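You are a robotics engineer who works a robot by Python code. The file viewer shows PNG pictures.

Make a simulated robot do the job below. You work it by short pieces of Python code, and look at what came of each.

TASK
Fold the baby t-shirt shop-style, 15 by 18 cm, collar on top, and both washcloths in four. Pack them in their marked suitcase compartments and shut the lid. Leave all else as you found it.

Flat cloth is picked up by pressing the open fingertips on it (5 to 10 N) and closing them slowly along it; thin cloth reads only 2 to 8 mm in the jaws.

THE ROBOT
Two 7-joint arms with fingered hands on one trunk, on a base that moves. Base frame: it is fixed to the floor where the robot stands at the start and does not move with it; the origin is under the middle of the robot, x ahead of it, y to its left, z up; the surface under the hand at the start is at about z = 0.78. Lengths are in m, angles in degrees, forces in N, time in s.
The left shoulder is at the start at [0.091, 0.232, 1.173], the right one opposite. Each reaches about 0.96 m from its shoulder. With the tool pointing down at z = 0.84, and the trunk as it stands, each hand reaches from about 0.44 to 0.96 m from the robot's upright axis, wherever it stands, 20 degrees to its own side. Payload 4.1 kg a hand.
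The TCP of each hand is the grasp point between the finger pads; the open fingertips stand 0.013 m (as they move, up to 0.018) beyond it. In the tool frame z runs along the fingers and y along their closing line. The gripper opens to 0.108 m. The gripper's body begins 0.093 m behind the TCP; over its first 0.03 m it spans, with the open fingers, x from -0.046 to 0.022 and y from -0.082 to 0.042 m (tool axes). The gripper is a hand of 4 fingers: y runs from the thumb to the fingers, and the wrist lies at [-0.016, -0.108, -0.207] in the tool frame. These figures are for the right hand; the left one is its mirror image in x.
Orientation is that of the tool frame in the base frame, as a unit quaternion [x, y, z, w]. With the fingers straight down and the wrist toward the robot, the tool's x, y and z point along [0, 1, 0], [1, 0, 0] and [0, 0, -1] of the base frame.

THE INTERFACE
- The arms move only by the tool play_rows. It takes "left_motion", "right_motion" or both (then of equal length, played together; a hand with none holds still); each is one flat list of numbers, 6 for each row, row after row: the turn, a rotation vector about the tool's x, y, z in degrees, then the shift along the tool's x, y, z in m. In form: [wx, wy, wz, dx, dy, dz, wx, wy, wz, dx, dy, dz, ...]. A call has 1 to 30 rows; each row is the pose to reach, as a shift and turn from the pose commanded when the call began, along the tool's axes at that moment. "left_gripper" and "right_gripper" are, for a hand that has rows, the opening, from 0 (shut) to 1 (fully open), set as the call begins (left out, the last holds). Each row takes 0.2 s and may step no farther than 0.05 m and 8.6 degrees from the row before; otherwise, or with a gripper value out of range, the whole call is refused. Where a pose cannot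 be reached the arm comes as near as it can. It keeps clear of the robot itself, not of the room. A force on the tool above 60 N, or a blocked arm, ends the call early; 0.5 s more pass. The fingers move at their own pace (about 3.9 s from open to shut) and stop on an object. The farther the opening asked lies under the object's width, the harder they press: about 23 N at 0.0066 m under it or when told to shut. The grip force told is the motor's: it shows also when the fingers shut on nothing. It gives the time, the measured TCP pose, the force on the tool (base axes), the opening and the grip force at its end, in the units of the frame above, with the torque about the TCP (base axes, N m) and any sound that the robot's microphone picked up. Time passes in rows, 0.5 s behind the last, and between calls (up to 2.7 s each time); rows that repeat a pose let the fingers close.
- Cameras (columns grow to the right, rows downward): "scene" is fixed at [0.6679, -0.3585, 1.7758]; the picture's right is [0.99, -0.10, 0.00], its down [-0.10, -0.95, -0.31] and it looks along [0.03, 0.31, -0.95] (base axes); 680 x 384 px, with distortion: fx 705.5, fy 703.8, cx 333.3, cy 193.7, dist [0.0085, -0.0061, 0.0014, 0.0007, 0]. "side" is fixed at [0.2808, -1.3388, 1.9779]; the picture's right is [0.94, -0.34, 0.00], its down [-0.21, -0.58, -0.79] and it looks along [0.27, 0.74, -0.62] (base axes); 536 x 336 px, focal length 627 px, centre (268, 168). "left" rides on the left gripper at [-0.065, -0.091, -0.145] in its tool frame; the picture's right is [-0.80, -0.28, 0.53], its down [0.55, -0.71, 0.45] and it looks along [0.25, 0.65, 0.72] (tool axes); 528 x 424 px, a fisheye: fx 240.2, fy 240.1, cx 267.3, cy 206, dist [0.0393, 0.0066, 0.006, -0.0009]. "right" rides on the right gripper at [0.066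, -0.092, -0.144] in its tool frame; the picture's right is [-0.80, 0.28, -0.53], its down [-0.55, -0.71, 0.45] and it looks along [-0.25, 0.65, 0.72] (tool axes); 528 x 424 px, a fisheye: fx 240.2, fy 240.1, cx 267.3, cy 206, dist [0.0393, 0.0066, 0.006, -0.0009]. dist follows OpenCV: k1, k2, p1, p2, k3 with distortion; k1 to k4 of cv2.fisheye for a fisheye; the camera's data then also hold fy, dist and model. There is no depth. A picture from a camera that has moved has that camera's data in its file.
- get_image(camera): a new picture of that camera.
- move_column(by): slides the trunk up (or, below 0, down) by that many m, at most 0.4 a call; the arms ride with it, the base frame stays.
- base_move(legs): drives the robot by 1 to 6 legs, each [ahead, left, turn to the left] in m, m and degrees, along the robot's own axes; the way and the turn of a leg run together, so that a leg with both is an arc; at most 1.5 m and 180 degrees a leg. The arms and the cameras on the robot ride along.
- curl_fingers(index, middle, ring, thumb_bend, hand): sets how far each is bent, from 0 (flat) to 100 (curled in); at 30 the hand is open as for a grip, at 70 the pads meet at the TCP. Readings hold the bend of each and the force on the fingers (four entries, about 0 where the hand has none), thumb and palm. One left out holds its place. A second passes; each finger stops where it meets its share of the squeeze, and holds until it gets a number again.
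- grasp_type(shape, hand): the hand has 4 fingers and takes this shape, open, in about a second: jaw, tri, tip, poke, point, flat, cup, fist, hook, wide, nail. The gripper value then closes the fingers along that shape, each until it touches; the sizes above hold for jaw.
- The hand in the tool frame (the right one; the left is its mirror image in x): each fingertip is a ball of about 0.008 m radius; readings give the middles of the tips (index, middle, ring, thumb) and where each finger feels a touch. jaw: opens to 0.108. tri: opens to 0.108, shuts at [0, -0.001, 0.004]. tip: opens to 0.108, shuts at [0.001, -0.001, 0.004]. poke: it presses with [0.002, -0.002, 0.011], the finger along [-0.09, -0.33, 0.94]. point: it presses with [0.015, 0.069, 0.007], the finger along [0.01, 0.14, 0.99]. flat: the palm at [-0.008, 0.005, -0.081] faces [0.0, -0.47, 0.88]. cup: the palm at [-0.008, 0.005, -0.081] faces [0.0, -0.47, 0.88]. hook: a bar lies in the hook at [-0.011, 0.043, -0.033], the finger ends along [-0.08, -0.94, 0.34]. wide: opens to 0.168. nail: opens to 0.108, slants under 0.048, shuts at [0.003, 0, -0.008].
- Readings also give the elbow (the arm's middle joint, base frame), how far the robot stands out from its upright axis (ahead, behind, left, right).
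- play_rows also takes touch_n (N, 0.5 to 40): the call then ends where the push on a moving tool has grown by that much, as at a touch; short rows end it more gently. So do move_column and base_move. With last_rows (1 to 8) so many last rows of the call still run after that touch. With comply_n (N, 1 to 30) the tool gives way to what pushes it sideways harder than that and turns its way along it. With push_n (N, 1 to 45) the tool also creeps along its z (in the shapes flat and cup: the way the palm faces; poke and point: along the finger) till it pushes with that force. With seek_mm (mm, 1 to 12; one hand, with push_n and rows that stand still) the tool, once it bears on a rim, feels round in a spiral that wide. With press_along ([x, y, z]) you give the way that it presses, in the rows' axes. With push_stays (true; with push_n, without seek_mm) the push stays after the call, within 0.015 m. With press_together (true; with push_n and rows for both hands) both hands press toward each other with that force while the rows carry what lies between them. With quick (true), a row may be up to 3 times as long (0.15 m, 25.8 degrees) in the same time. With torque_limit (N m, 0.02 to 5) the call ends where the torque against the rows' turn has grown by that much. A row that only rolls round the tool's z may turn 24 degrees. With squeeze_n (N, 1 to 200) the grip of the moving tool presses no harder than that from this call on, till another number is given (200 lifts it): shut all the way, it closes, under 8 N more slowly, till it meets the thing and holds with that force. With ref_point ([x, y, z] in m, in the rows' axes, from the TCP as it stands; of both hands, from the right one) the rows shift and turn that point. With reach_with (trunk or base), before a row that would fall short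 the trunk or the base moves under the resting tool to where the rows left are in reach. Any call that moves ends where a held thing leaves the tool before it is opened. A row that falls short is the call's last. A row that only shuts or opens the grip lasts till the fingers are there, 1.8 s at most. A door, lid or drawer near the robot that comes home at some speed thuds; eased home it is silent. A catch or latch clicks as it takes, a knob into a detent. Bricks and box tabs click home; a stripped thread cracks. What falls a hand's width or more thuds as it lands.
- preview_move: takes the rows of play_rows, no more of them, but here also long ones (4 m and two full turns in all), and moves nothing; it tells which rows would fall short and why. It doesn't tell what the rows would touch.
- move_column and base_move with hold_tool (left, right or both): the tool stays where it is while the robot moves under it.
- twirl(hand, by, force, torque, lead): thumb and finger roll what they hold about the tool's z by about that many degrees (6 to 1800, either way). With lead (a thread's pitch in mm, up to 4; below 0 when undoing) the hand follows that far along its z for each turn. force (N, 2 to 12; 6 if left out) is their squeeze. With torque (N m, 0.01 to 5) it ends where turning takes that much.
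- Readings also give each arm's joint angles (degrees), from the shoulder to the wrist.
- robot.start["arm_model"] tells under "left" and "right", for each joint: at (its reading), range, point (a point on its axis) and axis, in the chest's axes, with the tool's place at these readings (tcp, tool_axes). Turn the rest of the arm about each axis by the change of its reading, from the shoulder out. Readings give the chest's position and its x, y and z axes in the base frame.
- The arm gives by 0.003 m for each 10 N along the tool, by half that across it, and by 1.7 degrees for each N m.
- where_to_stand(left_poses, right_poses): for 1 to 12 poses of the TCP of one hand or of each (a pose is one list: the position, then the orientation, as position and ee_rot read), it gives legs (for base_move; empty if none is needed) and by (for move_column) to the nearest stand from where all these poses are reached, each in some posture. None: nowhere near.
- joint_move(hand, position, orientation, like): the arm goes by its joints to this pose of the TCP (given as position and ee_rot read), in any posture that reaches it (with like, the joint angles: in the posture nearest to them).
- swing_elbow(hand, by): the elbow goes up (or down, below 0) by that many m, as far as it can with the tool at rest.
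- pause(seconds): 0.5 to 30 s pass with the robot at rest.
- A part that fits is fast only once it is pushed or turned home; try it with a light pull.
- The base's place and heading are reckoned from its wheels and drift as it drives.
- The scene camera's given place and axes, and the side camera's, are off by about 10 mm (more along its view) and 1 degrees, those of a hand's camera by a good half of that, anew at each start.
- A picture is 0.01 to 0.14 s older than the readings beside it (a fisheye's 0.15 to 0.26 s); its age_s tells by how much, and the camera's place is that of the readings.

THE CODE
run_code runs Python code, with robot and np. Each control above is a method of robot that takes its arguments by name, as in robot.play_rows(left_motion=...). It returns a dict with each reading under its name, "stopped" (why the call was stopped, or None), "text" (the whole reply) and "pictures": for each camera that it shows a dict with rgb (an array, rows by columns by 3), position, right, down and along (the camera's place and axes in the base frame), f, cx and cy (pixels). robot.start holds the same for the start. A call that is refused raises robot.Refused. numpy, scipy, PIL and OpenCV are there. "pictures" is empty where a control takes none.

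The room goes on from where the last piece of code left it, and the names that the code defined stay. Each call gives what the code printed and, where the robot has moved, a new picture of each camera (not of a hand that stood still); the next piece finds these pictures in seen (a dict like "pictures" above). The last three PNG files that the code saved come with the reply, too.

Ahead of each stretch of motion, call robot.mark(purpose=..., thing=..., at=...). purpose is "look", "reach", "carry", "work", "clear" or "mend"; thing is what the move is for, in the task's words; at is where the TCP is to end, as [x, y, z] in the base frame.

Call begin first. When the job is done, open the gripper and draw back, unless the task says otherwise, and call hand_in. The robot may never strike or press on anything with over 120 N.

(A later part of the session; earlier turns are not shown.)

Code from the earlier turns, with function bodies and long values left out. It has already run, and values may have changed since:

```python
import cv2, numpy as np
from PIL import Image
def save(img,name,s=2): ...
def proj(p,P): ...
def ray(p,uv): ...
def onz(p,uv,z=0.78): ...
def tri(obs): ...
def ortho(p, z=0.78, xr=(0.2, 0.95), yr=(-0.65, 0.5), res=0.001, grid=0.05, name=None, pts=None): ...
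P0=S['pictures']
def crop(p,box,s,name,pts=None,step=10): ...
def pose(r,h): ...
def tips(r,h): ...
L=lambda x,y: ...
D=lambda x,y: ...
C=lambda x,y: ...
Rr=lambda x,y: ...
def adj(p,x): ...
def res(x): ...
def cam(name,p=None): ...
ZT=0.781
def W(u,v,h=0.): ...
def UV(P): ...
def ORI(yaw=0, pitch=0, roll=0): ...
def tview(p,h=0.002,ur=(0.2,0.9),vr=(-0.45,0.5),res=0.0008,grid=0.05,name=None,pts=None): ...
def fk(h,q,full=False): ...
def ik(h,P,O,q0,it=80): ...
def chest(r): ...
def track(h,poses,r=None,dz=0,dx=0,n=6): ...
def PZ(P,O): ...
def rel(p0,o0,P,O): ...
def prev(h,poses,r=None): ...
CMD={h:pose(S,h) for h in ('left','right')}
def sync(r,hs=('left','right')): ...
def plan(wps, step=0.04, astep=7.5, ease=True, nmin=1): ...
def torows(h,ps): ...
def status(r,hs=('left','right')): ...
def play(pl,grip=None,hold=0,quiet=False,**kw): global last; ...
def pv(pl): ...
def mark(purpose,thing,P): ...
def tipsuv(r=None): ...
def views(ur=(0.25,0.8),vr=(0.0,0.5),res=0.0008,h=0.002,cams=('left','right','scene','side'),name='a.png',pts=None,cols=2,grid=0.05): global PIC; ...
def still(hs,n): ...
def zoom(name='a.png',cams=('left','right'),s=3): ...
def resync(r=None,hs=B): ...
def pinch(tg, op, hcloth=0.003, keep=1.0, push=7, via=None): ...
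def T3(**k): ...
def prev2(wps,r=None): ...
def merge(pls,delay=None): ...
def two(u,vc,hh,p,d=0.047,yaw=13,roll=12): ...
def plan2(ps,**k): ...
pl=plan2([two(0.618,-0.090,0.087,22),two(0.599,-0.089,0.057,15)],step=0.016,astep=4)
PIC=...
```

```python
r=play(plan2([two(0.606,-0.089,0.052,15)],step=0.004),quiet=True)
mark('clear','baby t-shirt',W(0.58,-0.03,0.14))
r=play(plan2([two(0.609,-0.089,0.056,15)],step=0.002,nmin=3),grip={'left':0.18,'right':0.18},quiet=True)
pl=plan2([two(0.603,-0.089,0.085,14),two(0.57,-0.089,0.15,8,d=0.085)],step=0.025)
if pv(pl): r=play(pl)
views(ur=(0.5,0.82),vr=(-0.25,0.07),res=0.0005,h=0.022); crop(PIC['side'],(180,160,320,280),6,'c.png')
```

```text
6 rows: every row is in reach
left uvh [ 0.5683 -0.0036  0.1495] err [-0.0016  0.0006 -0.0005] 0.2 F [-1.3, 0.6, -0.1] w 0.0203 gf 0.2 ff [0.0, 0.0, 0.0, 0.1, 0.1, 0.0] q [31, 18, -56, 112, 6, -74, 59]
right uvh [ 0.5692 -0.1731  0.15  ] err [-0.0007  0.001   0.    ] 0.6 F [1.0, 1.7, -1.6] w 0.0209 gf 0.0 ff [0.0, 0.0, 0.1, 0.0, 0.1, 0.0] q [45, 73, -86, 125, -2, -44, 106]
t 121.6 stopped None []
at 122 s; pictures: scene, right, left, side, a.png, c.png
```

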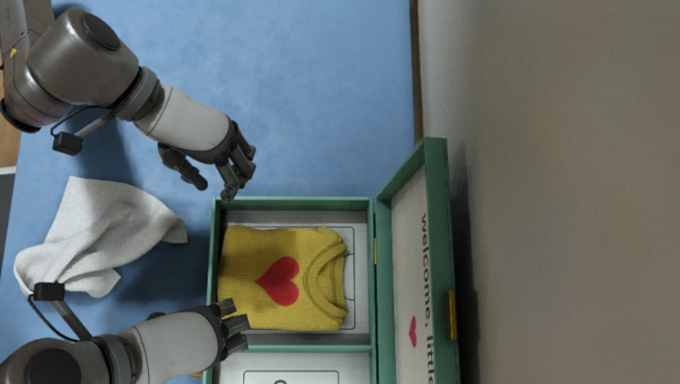

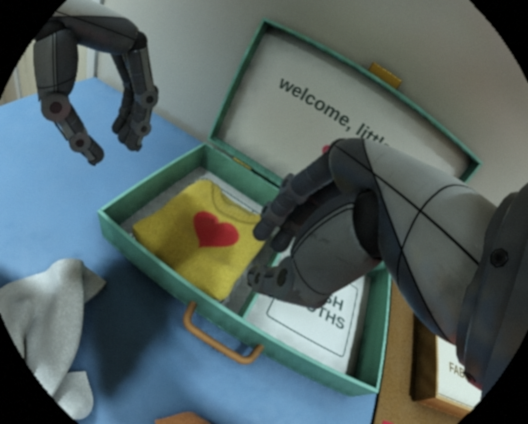

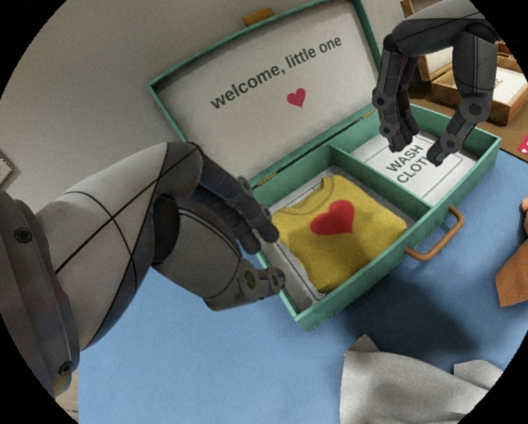

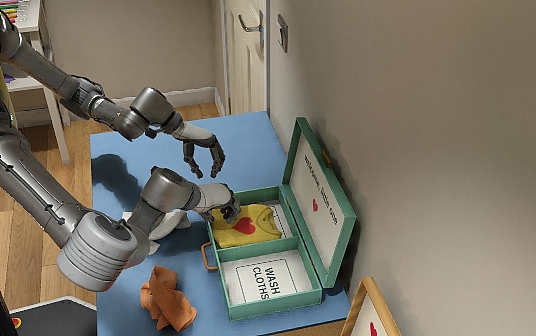

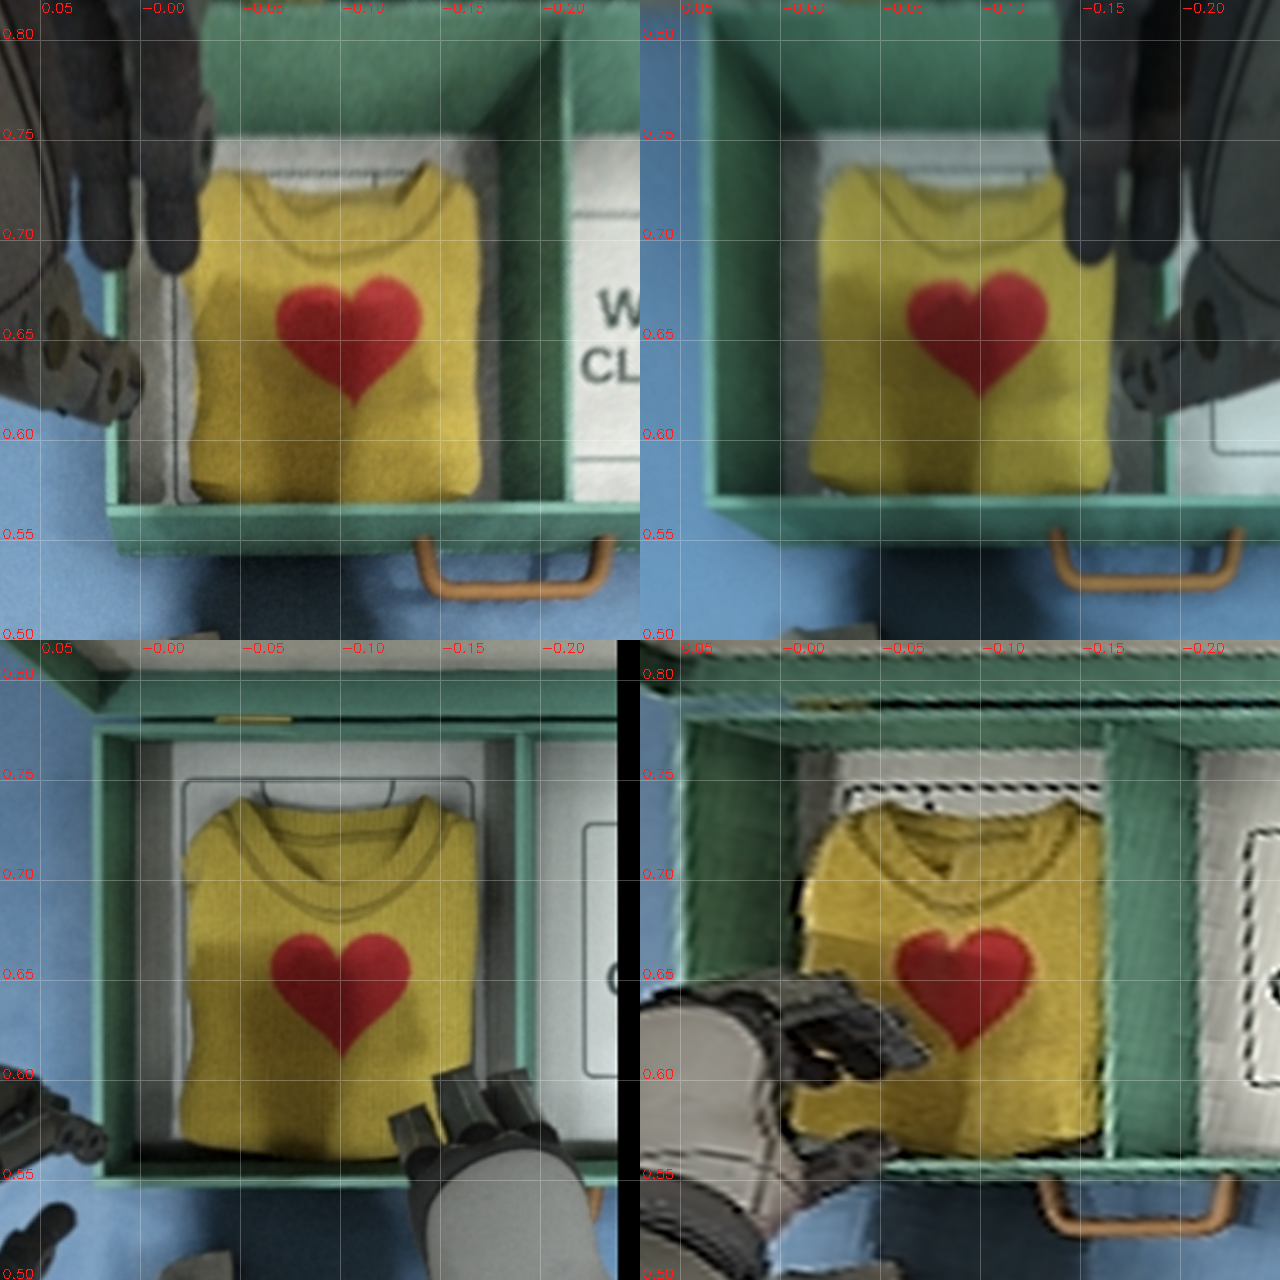

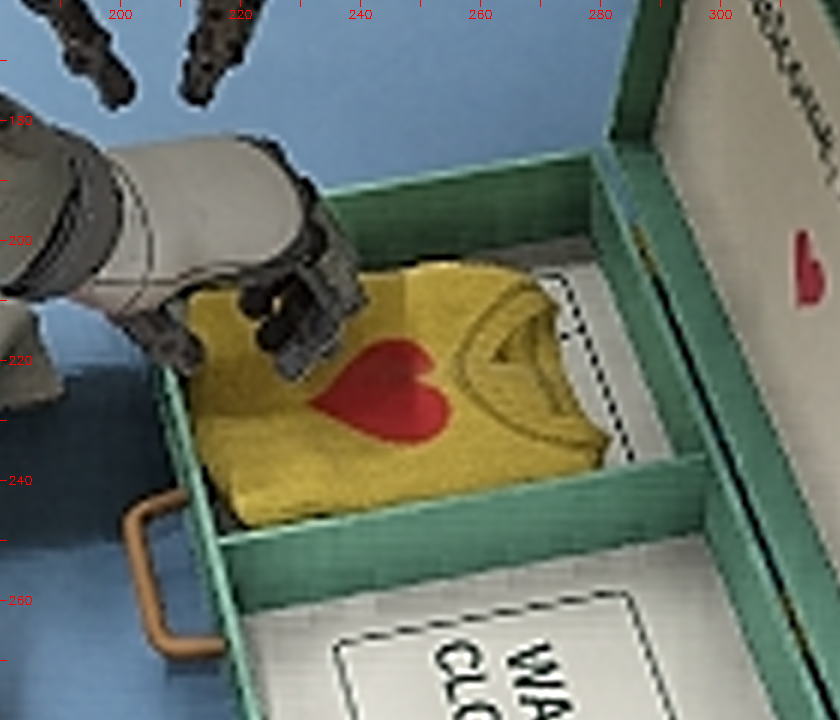

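```python
sc0=cam('scene',P0['scene']); 
a=tview(sc0,0.008,(0.23,0.55),(-0.22,0.10),0.0004,grid=0.05)
Image.fromarray(a).save('a.png')
crop(sc0,(0,165,200,315),7,'b.png')
crop(cam('side',P0['side']),(95,195,205,336),9,'c.png')
```

```text
at 122 s; pictures: a.png, b.png, c.png
```

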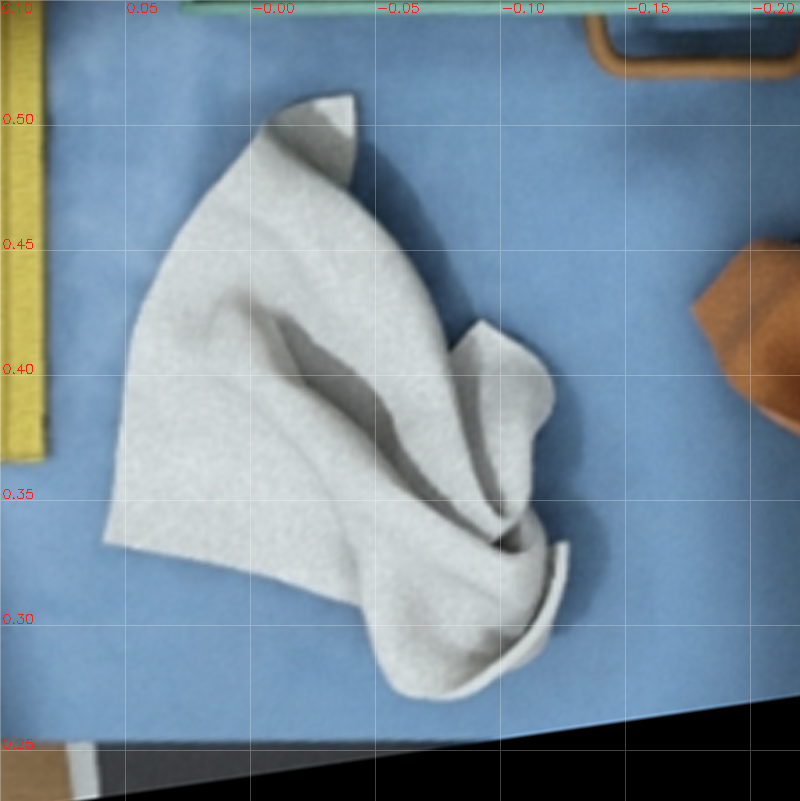

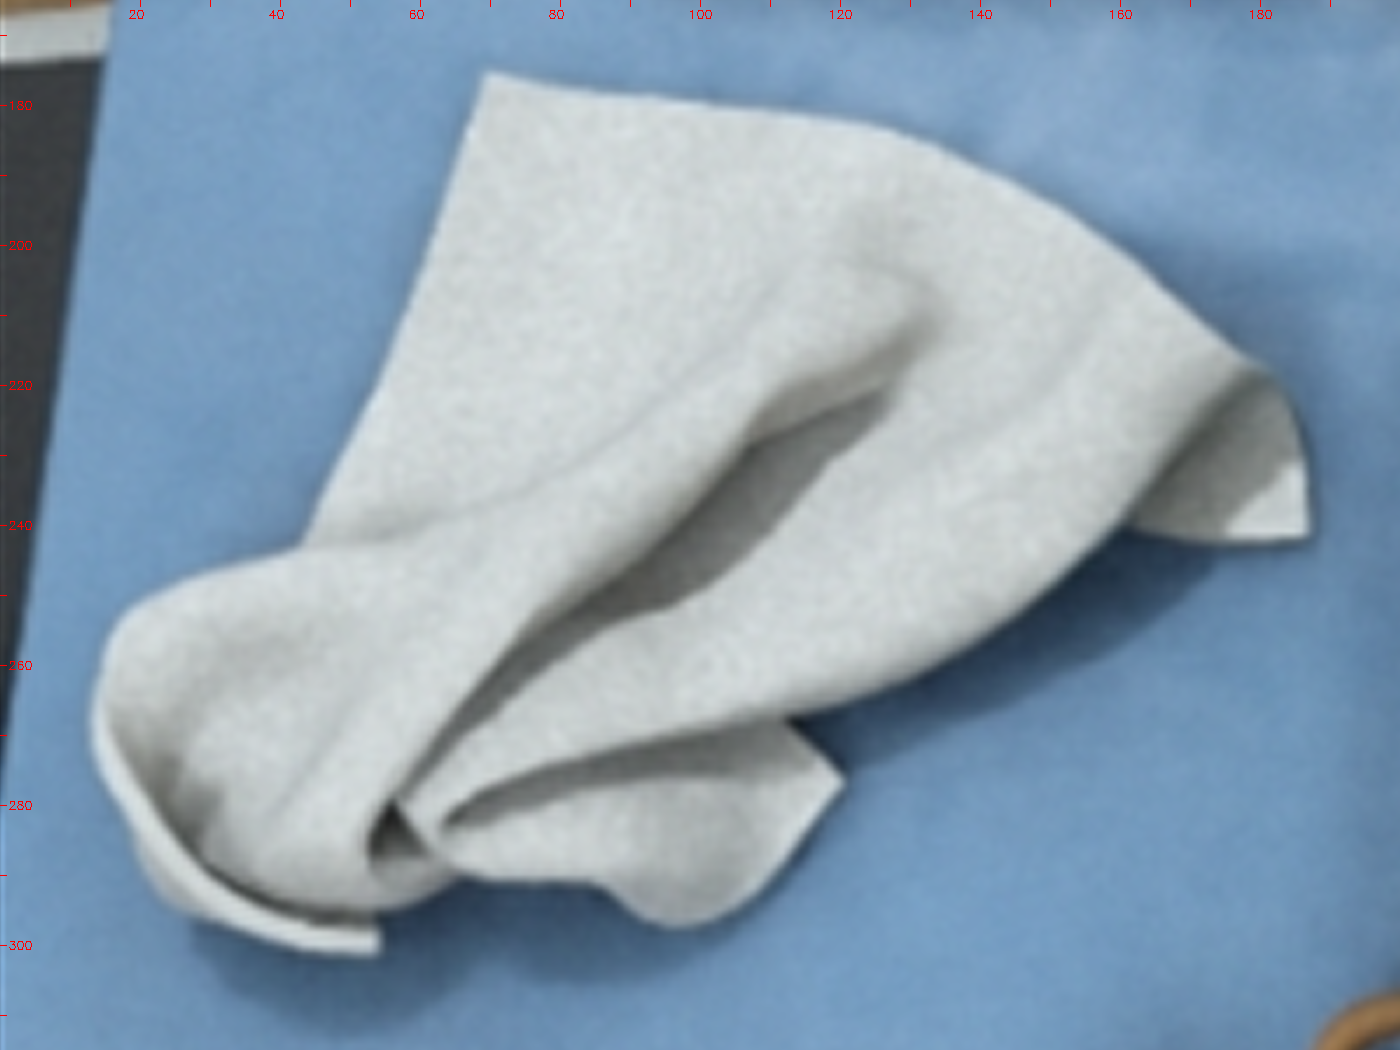

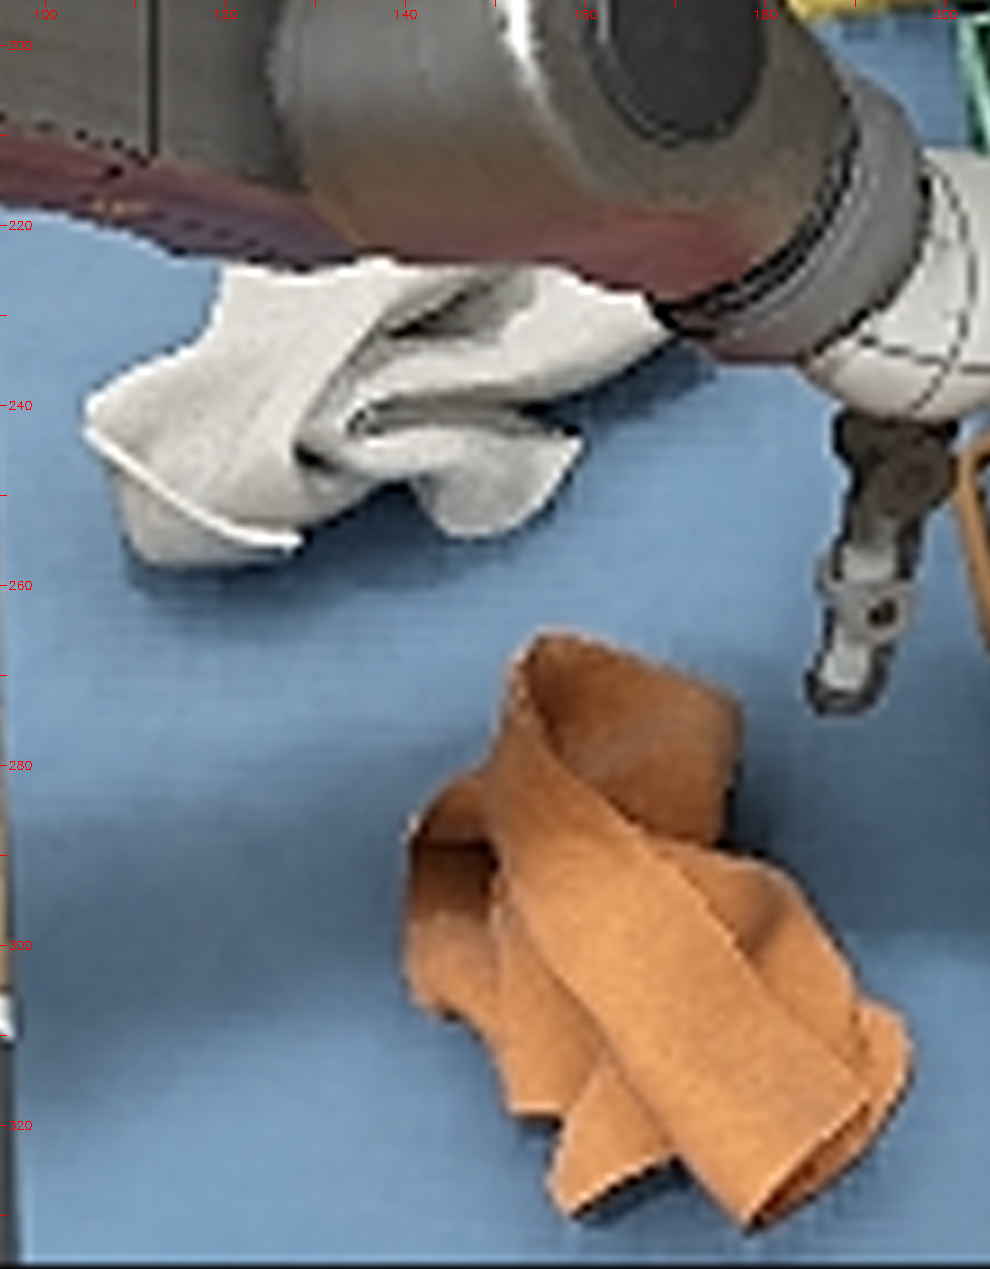

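```python
PIC={'scene':sc0,'side':cam('side',P0['side'])}
print('D tip');T3(scene=(54,298.5),side=(128,255))
print('D loop');T3(scene=(14,267),side=(104.5,242))
print('A',UV(onz(sc0,(69.7,175.3),ZT+0.003)),UV(onz(sc0,(55,220),ZT+0.003)),UV(onz(sc0,(110,180.5),ZT+0.003)))
print('C');T3(scene=(120.5,276.5),side=(159.5,243.5))
mark('reach','white washcloth',W(0.353,0.035,0.08))
pl=plan({'left':[(W(0.44,0.03,0.13),ORI(-12,4,-8)),(W(0.355,0.036,0.08),ORI(-12,0,-5))],'right':[(W(0.44,-0.16,0.14),ORI(45,4,8)),(W(0.325,-0.125,0.10),ORI(70,0,0))]},step=0.035)
pv(pl)
```

```text
D tip
[ 0.3377 -0.1255  0.02  ] [[0.1, 0.1], [-0.1, -0.0]]
D loop
[ 0.2843 -0.0851  0.0396] [[-0.7, -0.3], [0.4, 0.2]]
A [0.33181728 0.06062363 0.003     ] [ 0.31859058 -0.0083026   0.003     ] [0.39190842 0.05278981 0.003     ]
C
[ 0.4214 -0.0918  0.008 ] [[-0.5, -0.2], [0.3, 0.1]]
10 rows: every row is in reach
at 122 s; pictures: scene, side
```

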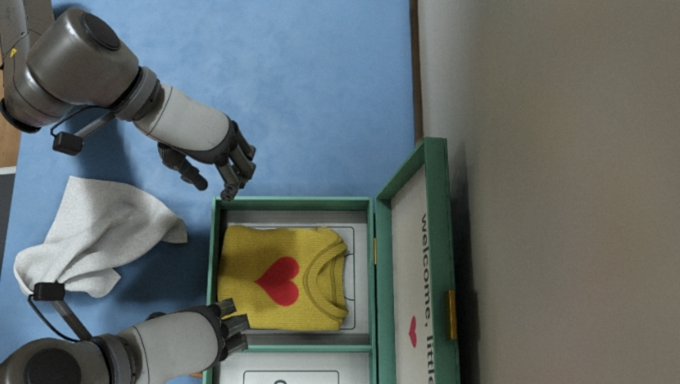

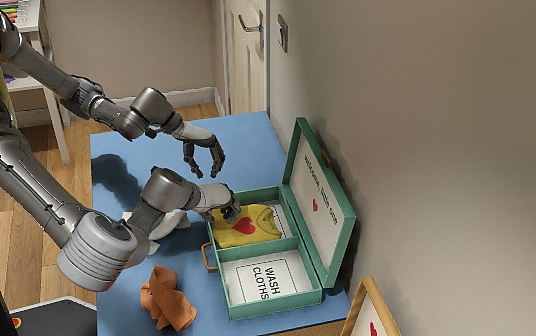

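```python
r=play(pl,grip={'left':0.3,'right':0.25})
PIC={c:cam(c) for c in ('left','right','scene','side')}
D0=W(0.3377,-0.1255,0.02)
crop(PIC['right'],(100,180,340,400),4,'b.png',proj(PIC['right'],[D0,W(0.2843,-0.0851,0.0396)]))
crop(PIC['left'],(200,130,500,400),4,'a.png',proj(PIC['left'],[D0,W(0.3318,0.0606,0.003)]))
```

```text
left uvh [0.3541 0.036  0.079 ] err [-0.0009  0.0001 -0.001 ] 0.4 F [-0.3, -1.1, 1.7] w 0.0313 gf 0.1 ff [0.1, 0.0, 0.1, 0.0, 0.0, 0.1] q [11, 24, -73, 130, -13, -87, 62]
right uvh [ 0.3243 -0.125   0.0983] err [-0.0007  0.0001 -0.0017] 0.1 F [2.0, 0.3, -0.3] w 0.0281 gf 0.1 ff [0.1, 0.0, 0.0, 0.0, 0.1, 0.0] q [49, 70, -114, 141, -13, -37, 63]
t 124.0 stopped None []
at 124 s; pictures: scene, right, left, side, b.png, a.png
```

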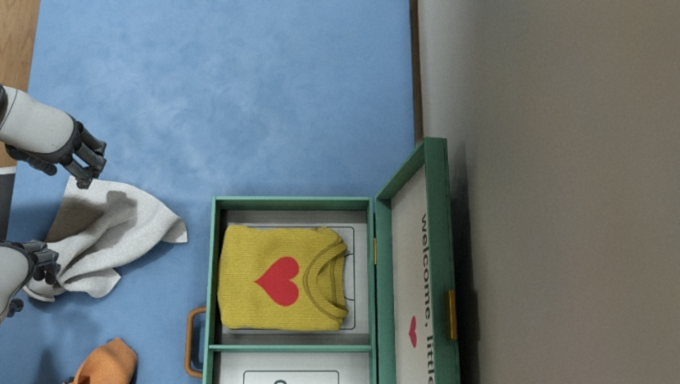

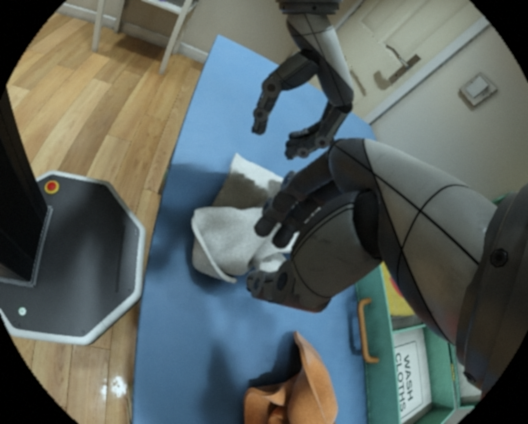

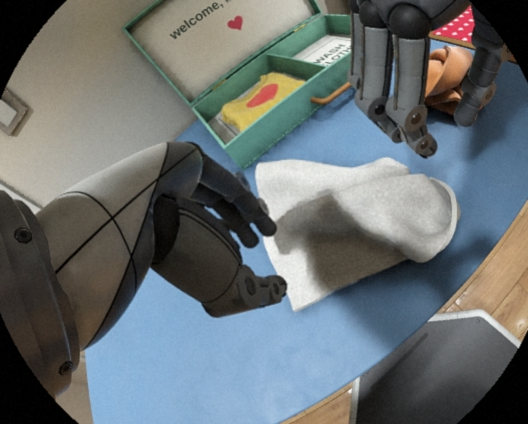

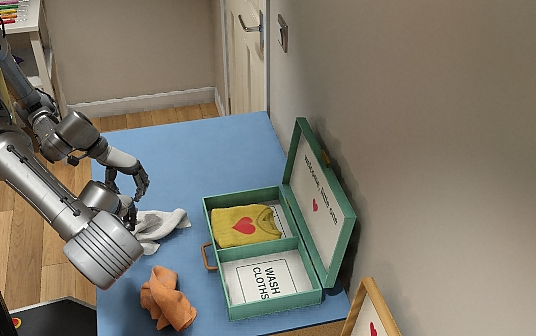

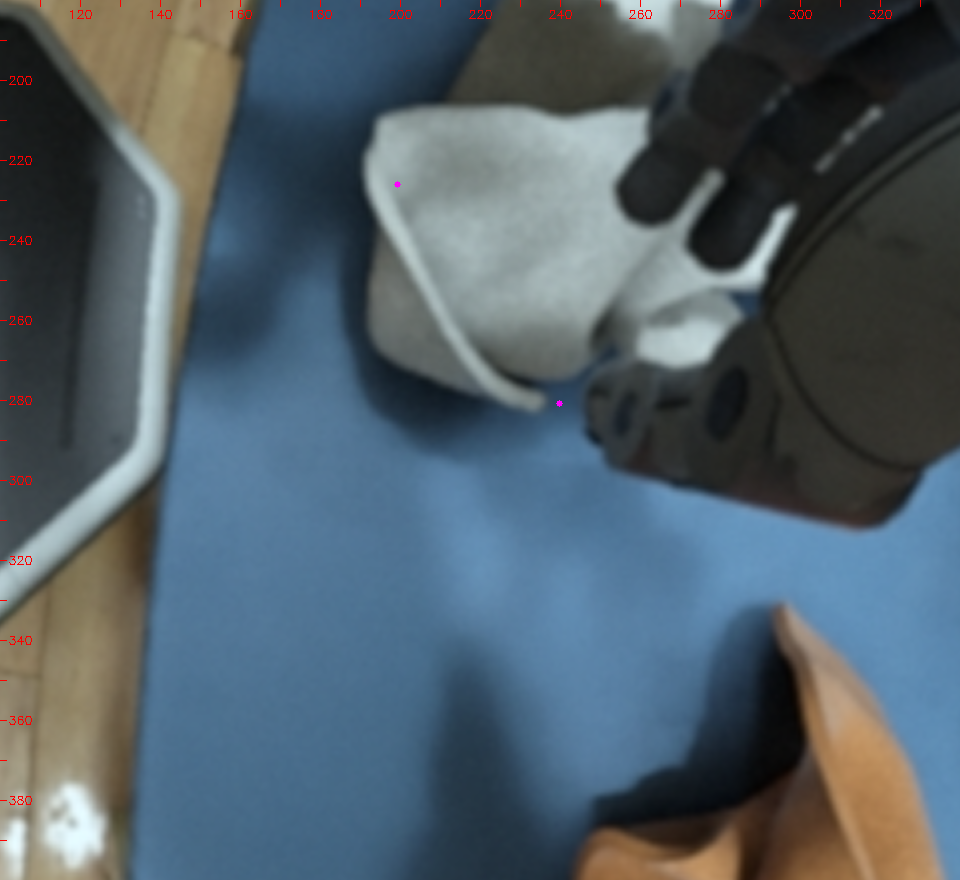

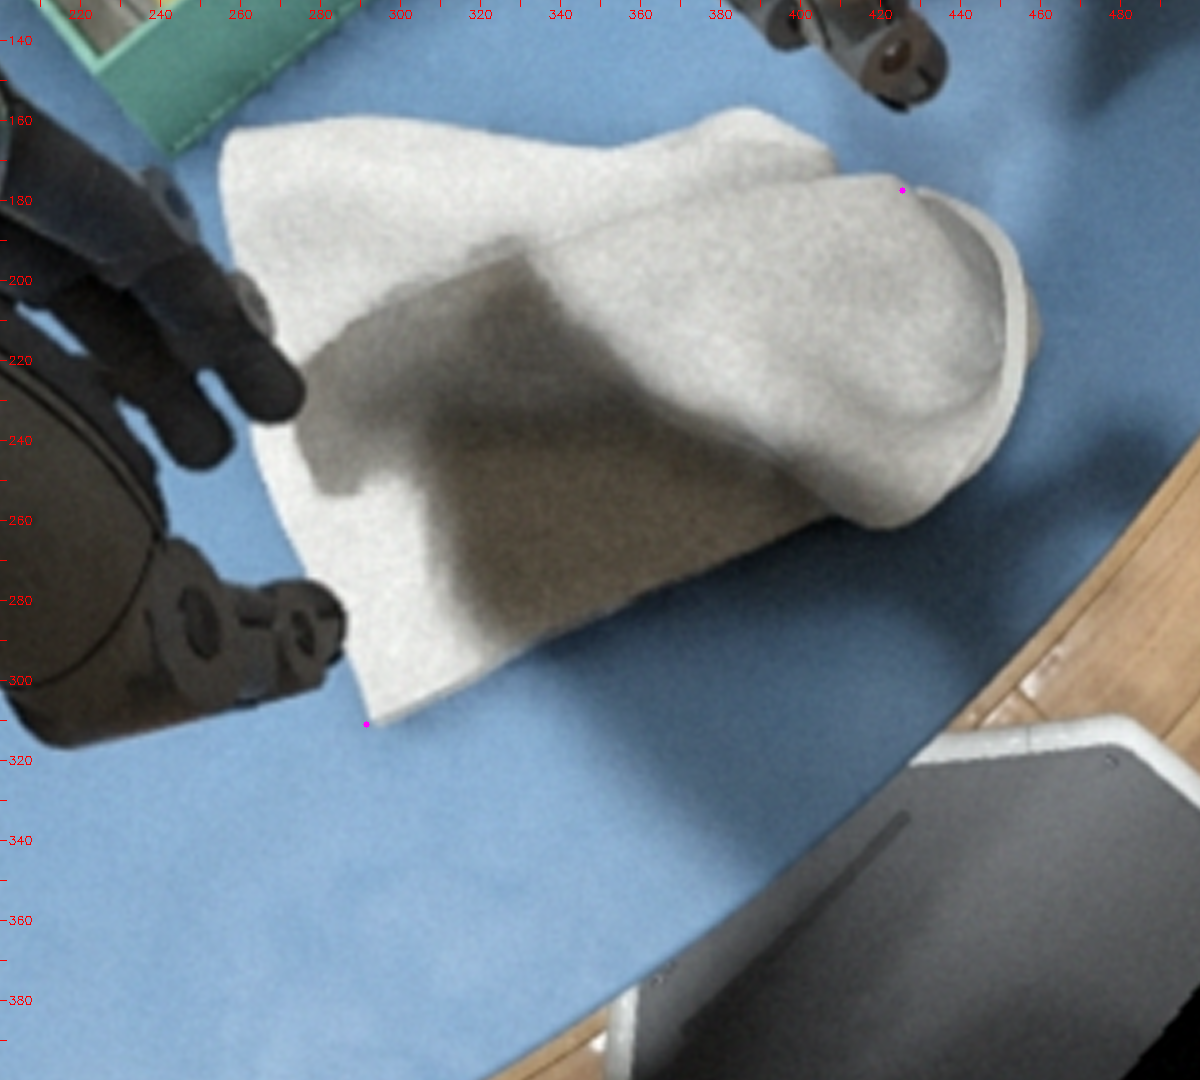

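```python
PIC['scene']=sc0
def epi(c1,uv,c2,hs=np.arange(0,0.051,0.01)): return proj(PIC[c2],[onz(PIC[c1],uv,ZT+h) for h in hs])
print('tip');T3(scene=(54,298.5),right=(236,280.5),left=(429,177))
ptsR=[];ptsL=[]
for uv in [(42,298),(30,291),(20,278),(48,290),(42,282),(32,272)]:
    ptsR+=list(epi('scene',uv,'right'));ptsL+=list(epi('scene',uv,'left')); print(uv,UV(onz(sc0,uv,ZT+0.025)).round(3))
crop(PIC['right'],(180,200,280,300),9,'b.png',ptsR); crop(PIC['left'],(370,150,470,270),8,'a.png',ptsL)
print('mound edge'); T3(scene=(52.5,287),right=(249,262))
```

```text
tip
[ 0.3354 -0.1262  0.0195] [[-1.5, 0.7], [1.5, 0.8], [-1.3, 1.5]]
(42, 298) [ 0.323 -0.126  0.025]
(30, 291) [ 0.305 -0.116  0.025]
(20, 278) [ 0.289 -0.098  0.025]
(48, 290) [ 0.33  -0.114  0.025]
(42, 282) [ 0.32  -0.103  0.025]
(32, 272) [ 0.305 -0.089  0.025]
mound edge
[ 0.3395 -0.1111  0.0368] [[-0.2, -1.0], [0.1, 1.4]]
at 124 s; pictures: b.png, a.png
```

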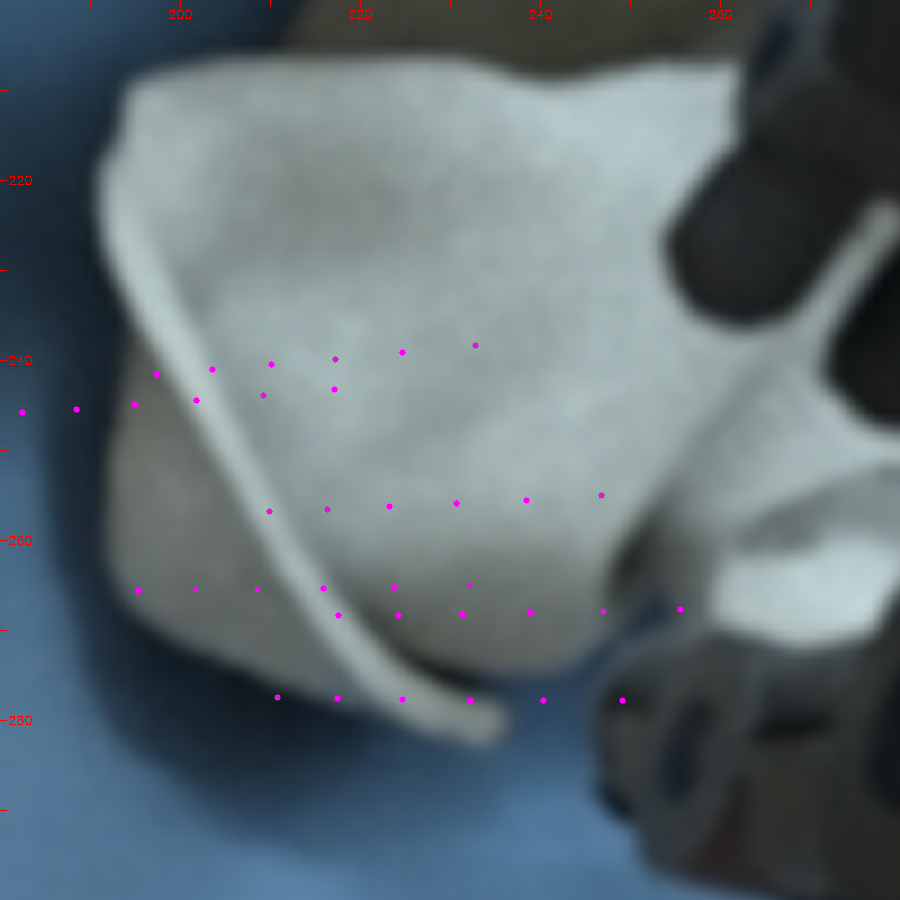

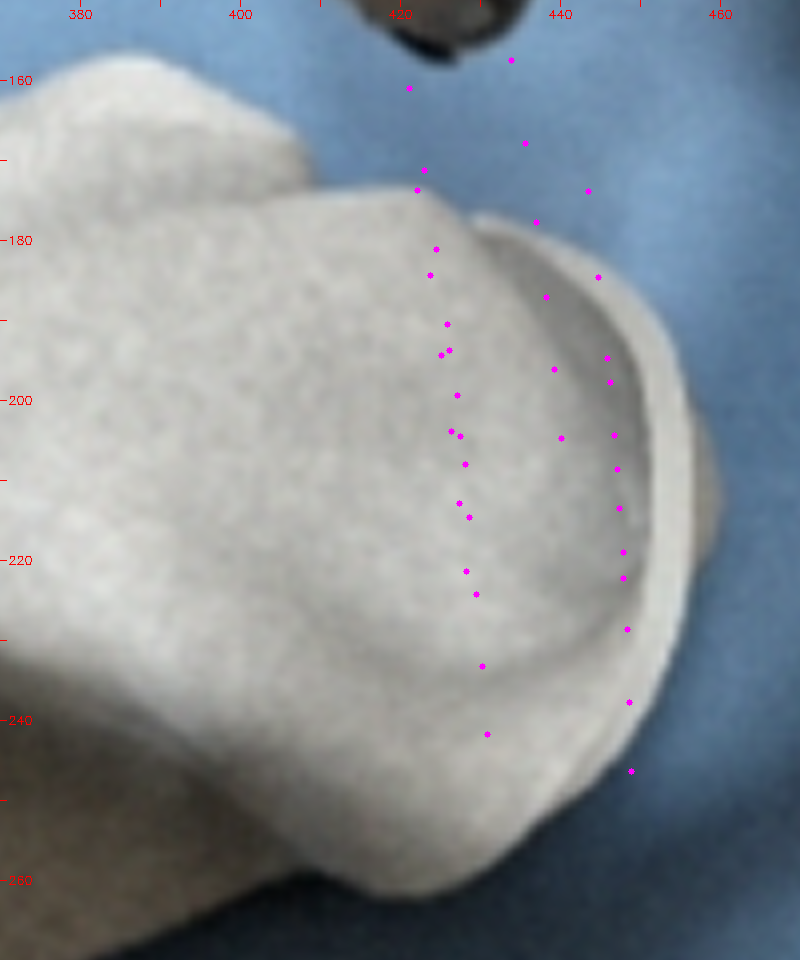

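```python
def close_keep(hs,gap,kp,push=7,dz=0.0):
    n=int(np.ceil(gap/0.0277/0.2)); pl={}
    for h in hs:
        k=kp[h] if isinstance(kp,dict) else kp
        sh=-(gap/2-0.002)*k if k>0 else -(gap/2+0.003)*k
        d=CMD[h][1].apply([0,sh,0]); d[2]=dz
        pl[h]=[(CMD[h][0]+d*min(1,(i+1)/n),CMD[h][1]) for i in range(n+2)]
    r=play(pl,grip={h:0 for h in hs},**({'push_n':push} if push else {}))
    if push: resync(r,hs)
    return r
mark('reach','white washcloth',W(0.3546,0.036,0.014))
OL=ORI(-10,0,-4); OR=ORI(72,0,0)
pl=plan({'left':[(W(0.3546,0.036,0.045),OL),(W(0.3546,0.036,0.017),OL)],'right':[(W(0.3135,-0.136,0.05),OR),(W(0.3135,-0.137,0.0185),OR)]},step=0.018)
if pv(pl):
    r=play(pl); zoom('a.png')
    r=play(still(('left',),3),push_n=7)
    r=close_keep(('left',),0.032,-0.5)
    r=close_keep(('right',),0.027,-1,push=0)
    zoom('b.png')
```

```text
6 rows: every row is in reach
left uvh [0.3532 0.0365 0.016 ] err [-0.0013  0.0006 -0.001 ] 0.3 F [0.1, 0.6, 2.2] w 0.0315 gf 0.1 ff [0.0, 0.1, 0.0, 0.0, 0.1, 0.1] q [9, 24, -74, 120, -17, -78, 66]
right uvh [ 0.3126 -0.1367  0.0193] err [-0.0009  0.0004  0.0008] 0.4 F [1.2, 0.5, 5.0] w 0.0283 gf 0.1 ff [0.0, 0.0, 0.1, 0.0, 0.0, 0.0] q [39, 66, -111, 128, -22, -29, 65]
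t 125.7 stopped None []
left uvh [0.3538 0.0363 0.0147] err [-0.0007  0.0004 -0.0023] 0.3 F [-1.9, 1.6, 6.0] w 0.0322 gf 0.1 ff [0.1, 0.0, 0.1, 0.0, 0.0, 0.0] q [9, 24, -74, 120, -17, -78, 66]
t 126.8 stopped None []
left uvh [0.3627 0.0347 0.0149] err [-0.0012  0.0005 -0.0021] 0.2 F [-1.9, 1.1, 6.7] w 0.0 gf 22.9 ff [0.1, 0.0, 0.0, 0.0, 0.0, 0.1] q [10, 24, -74, 119, -16, -78, 66]
t 128.9 stopped None []
right uvh [ 0.3179 -0.1206  0.0193] err [-0.0007  0.0007  0.0008] 0.4 F [0.4, -1.6, 5.5] w 0.0 gf 22.9 ff [0.0, 0.0, 0.0, 0.0, 0.0, 0.0] q [40, 64, -111, 128, -19, -31, 64]
t 130.9 stopped None []
at 131 s; pictures: scene, right, left, side, a.png, b.png
```

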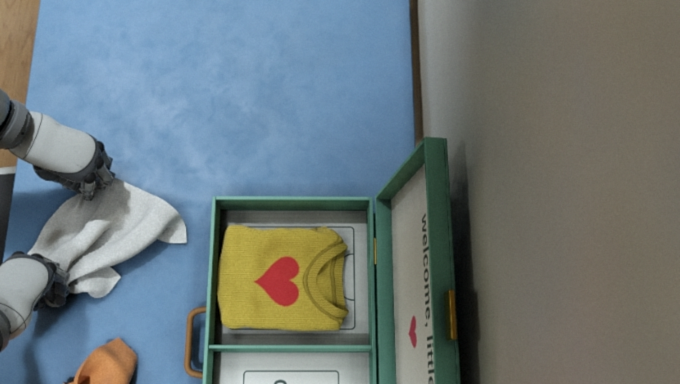

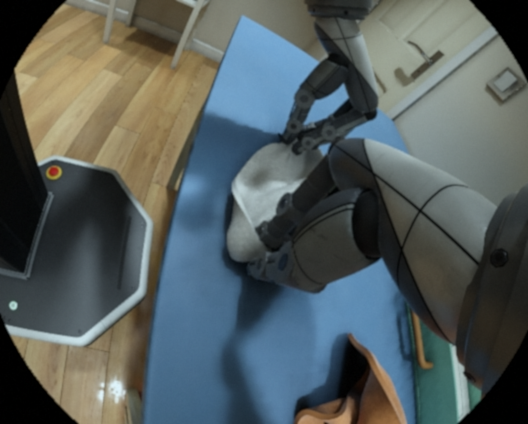

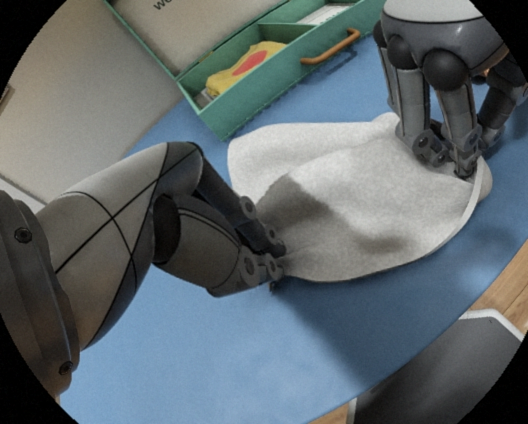

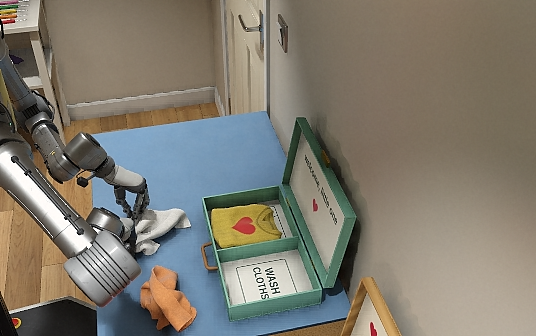

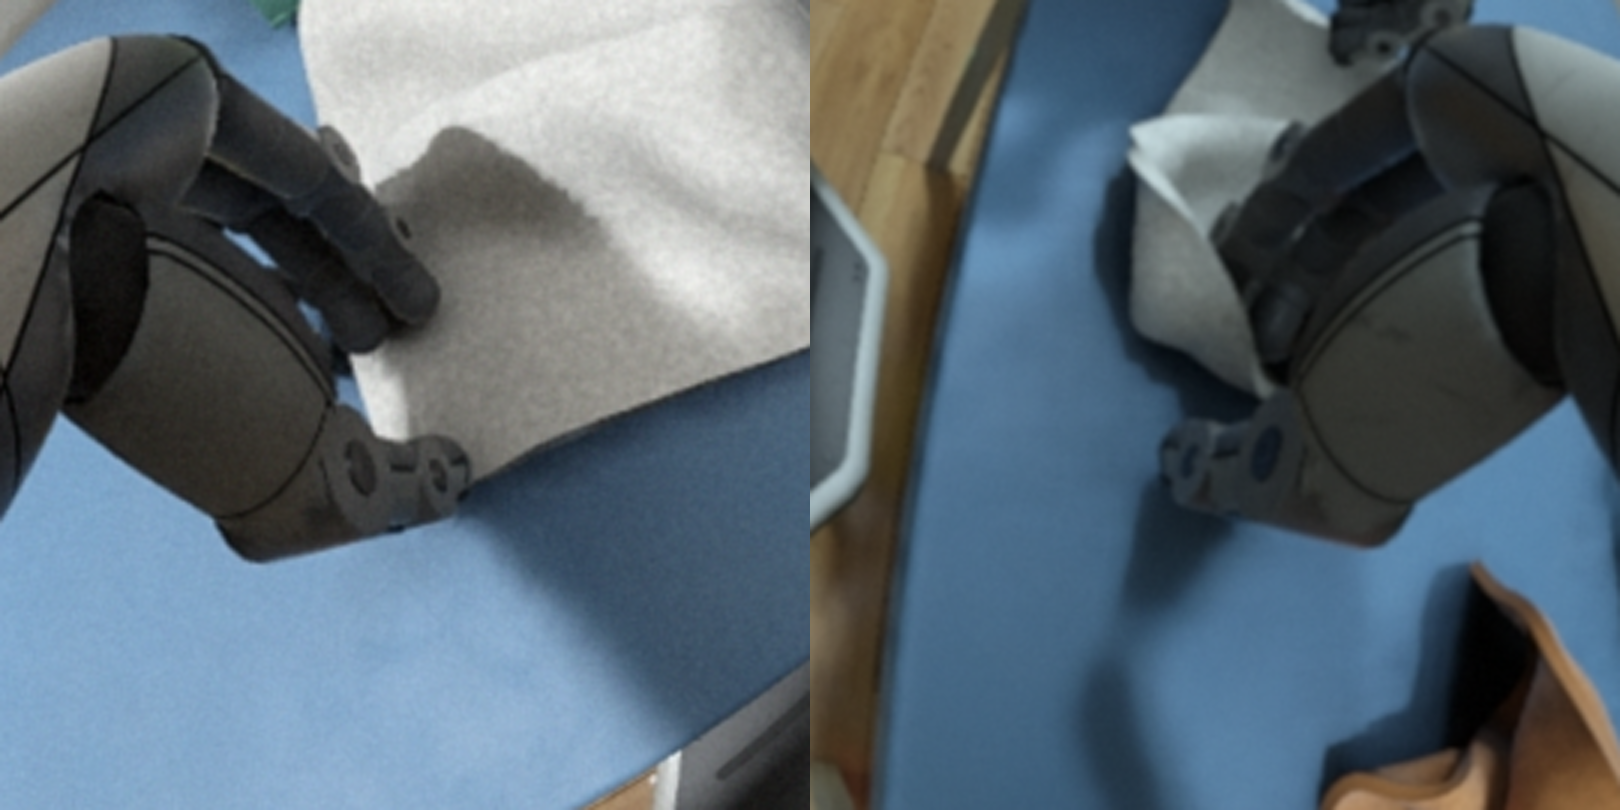

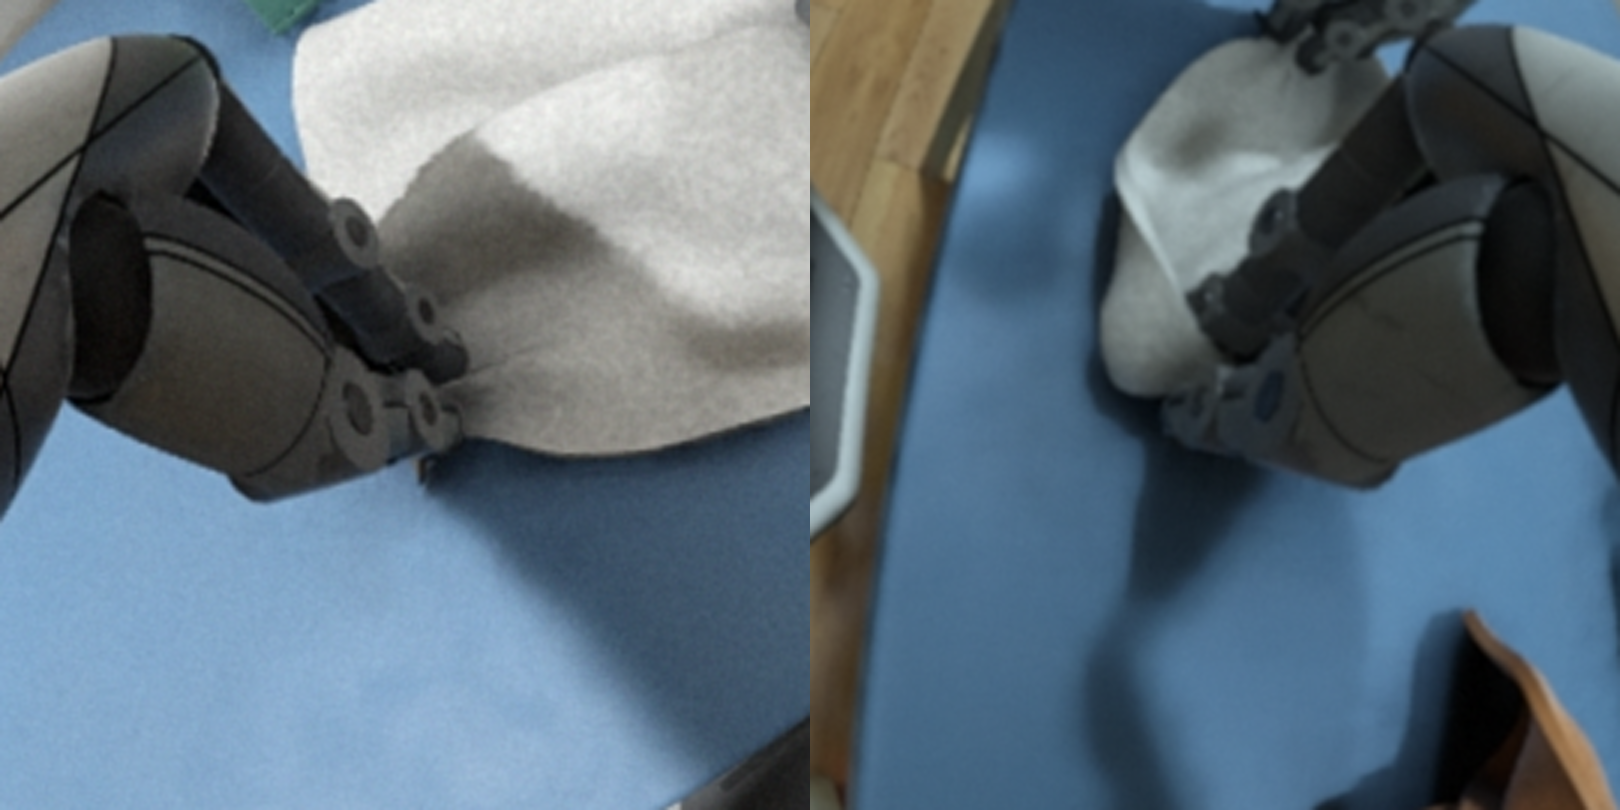

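```python
mark('work','white washcloth',W(0.64,0.27,0.28))
pl=plan({'left':[(W(0.375,0.05,0.07),ORI(-10,0,-4)),(W(0.42,0.10,0.17),ORI(-10,0,-4))],'right':[(W(0.335,-0.115,0.07),ORI(60,0,0)),(W(0.41,-0.085,0.17),ORI(25,0,4))]},step=0.028)
if pv(pl): r=play(pl)
zoom('a.png')
```

```text
8 rows: right hand would fall short: row 8 (row 8: joint 3, 4 at its end (1 is at the shoulder); short by 0.013 m and 3.0 degrees; another posture of the arm reaches the last pose; with reach_with the robot looks for a place from which the rows are in reach)
at 131 s; pictures: scene, side, a.png
```

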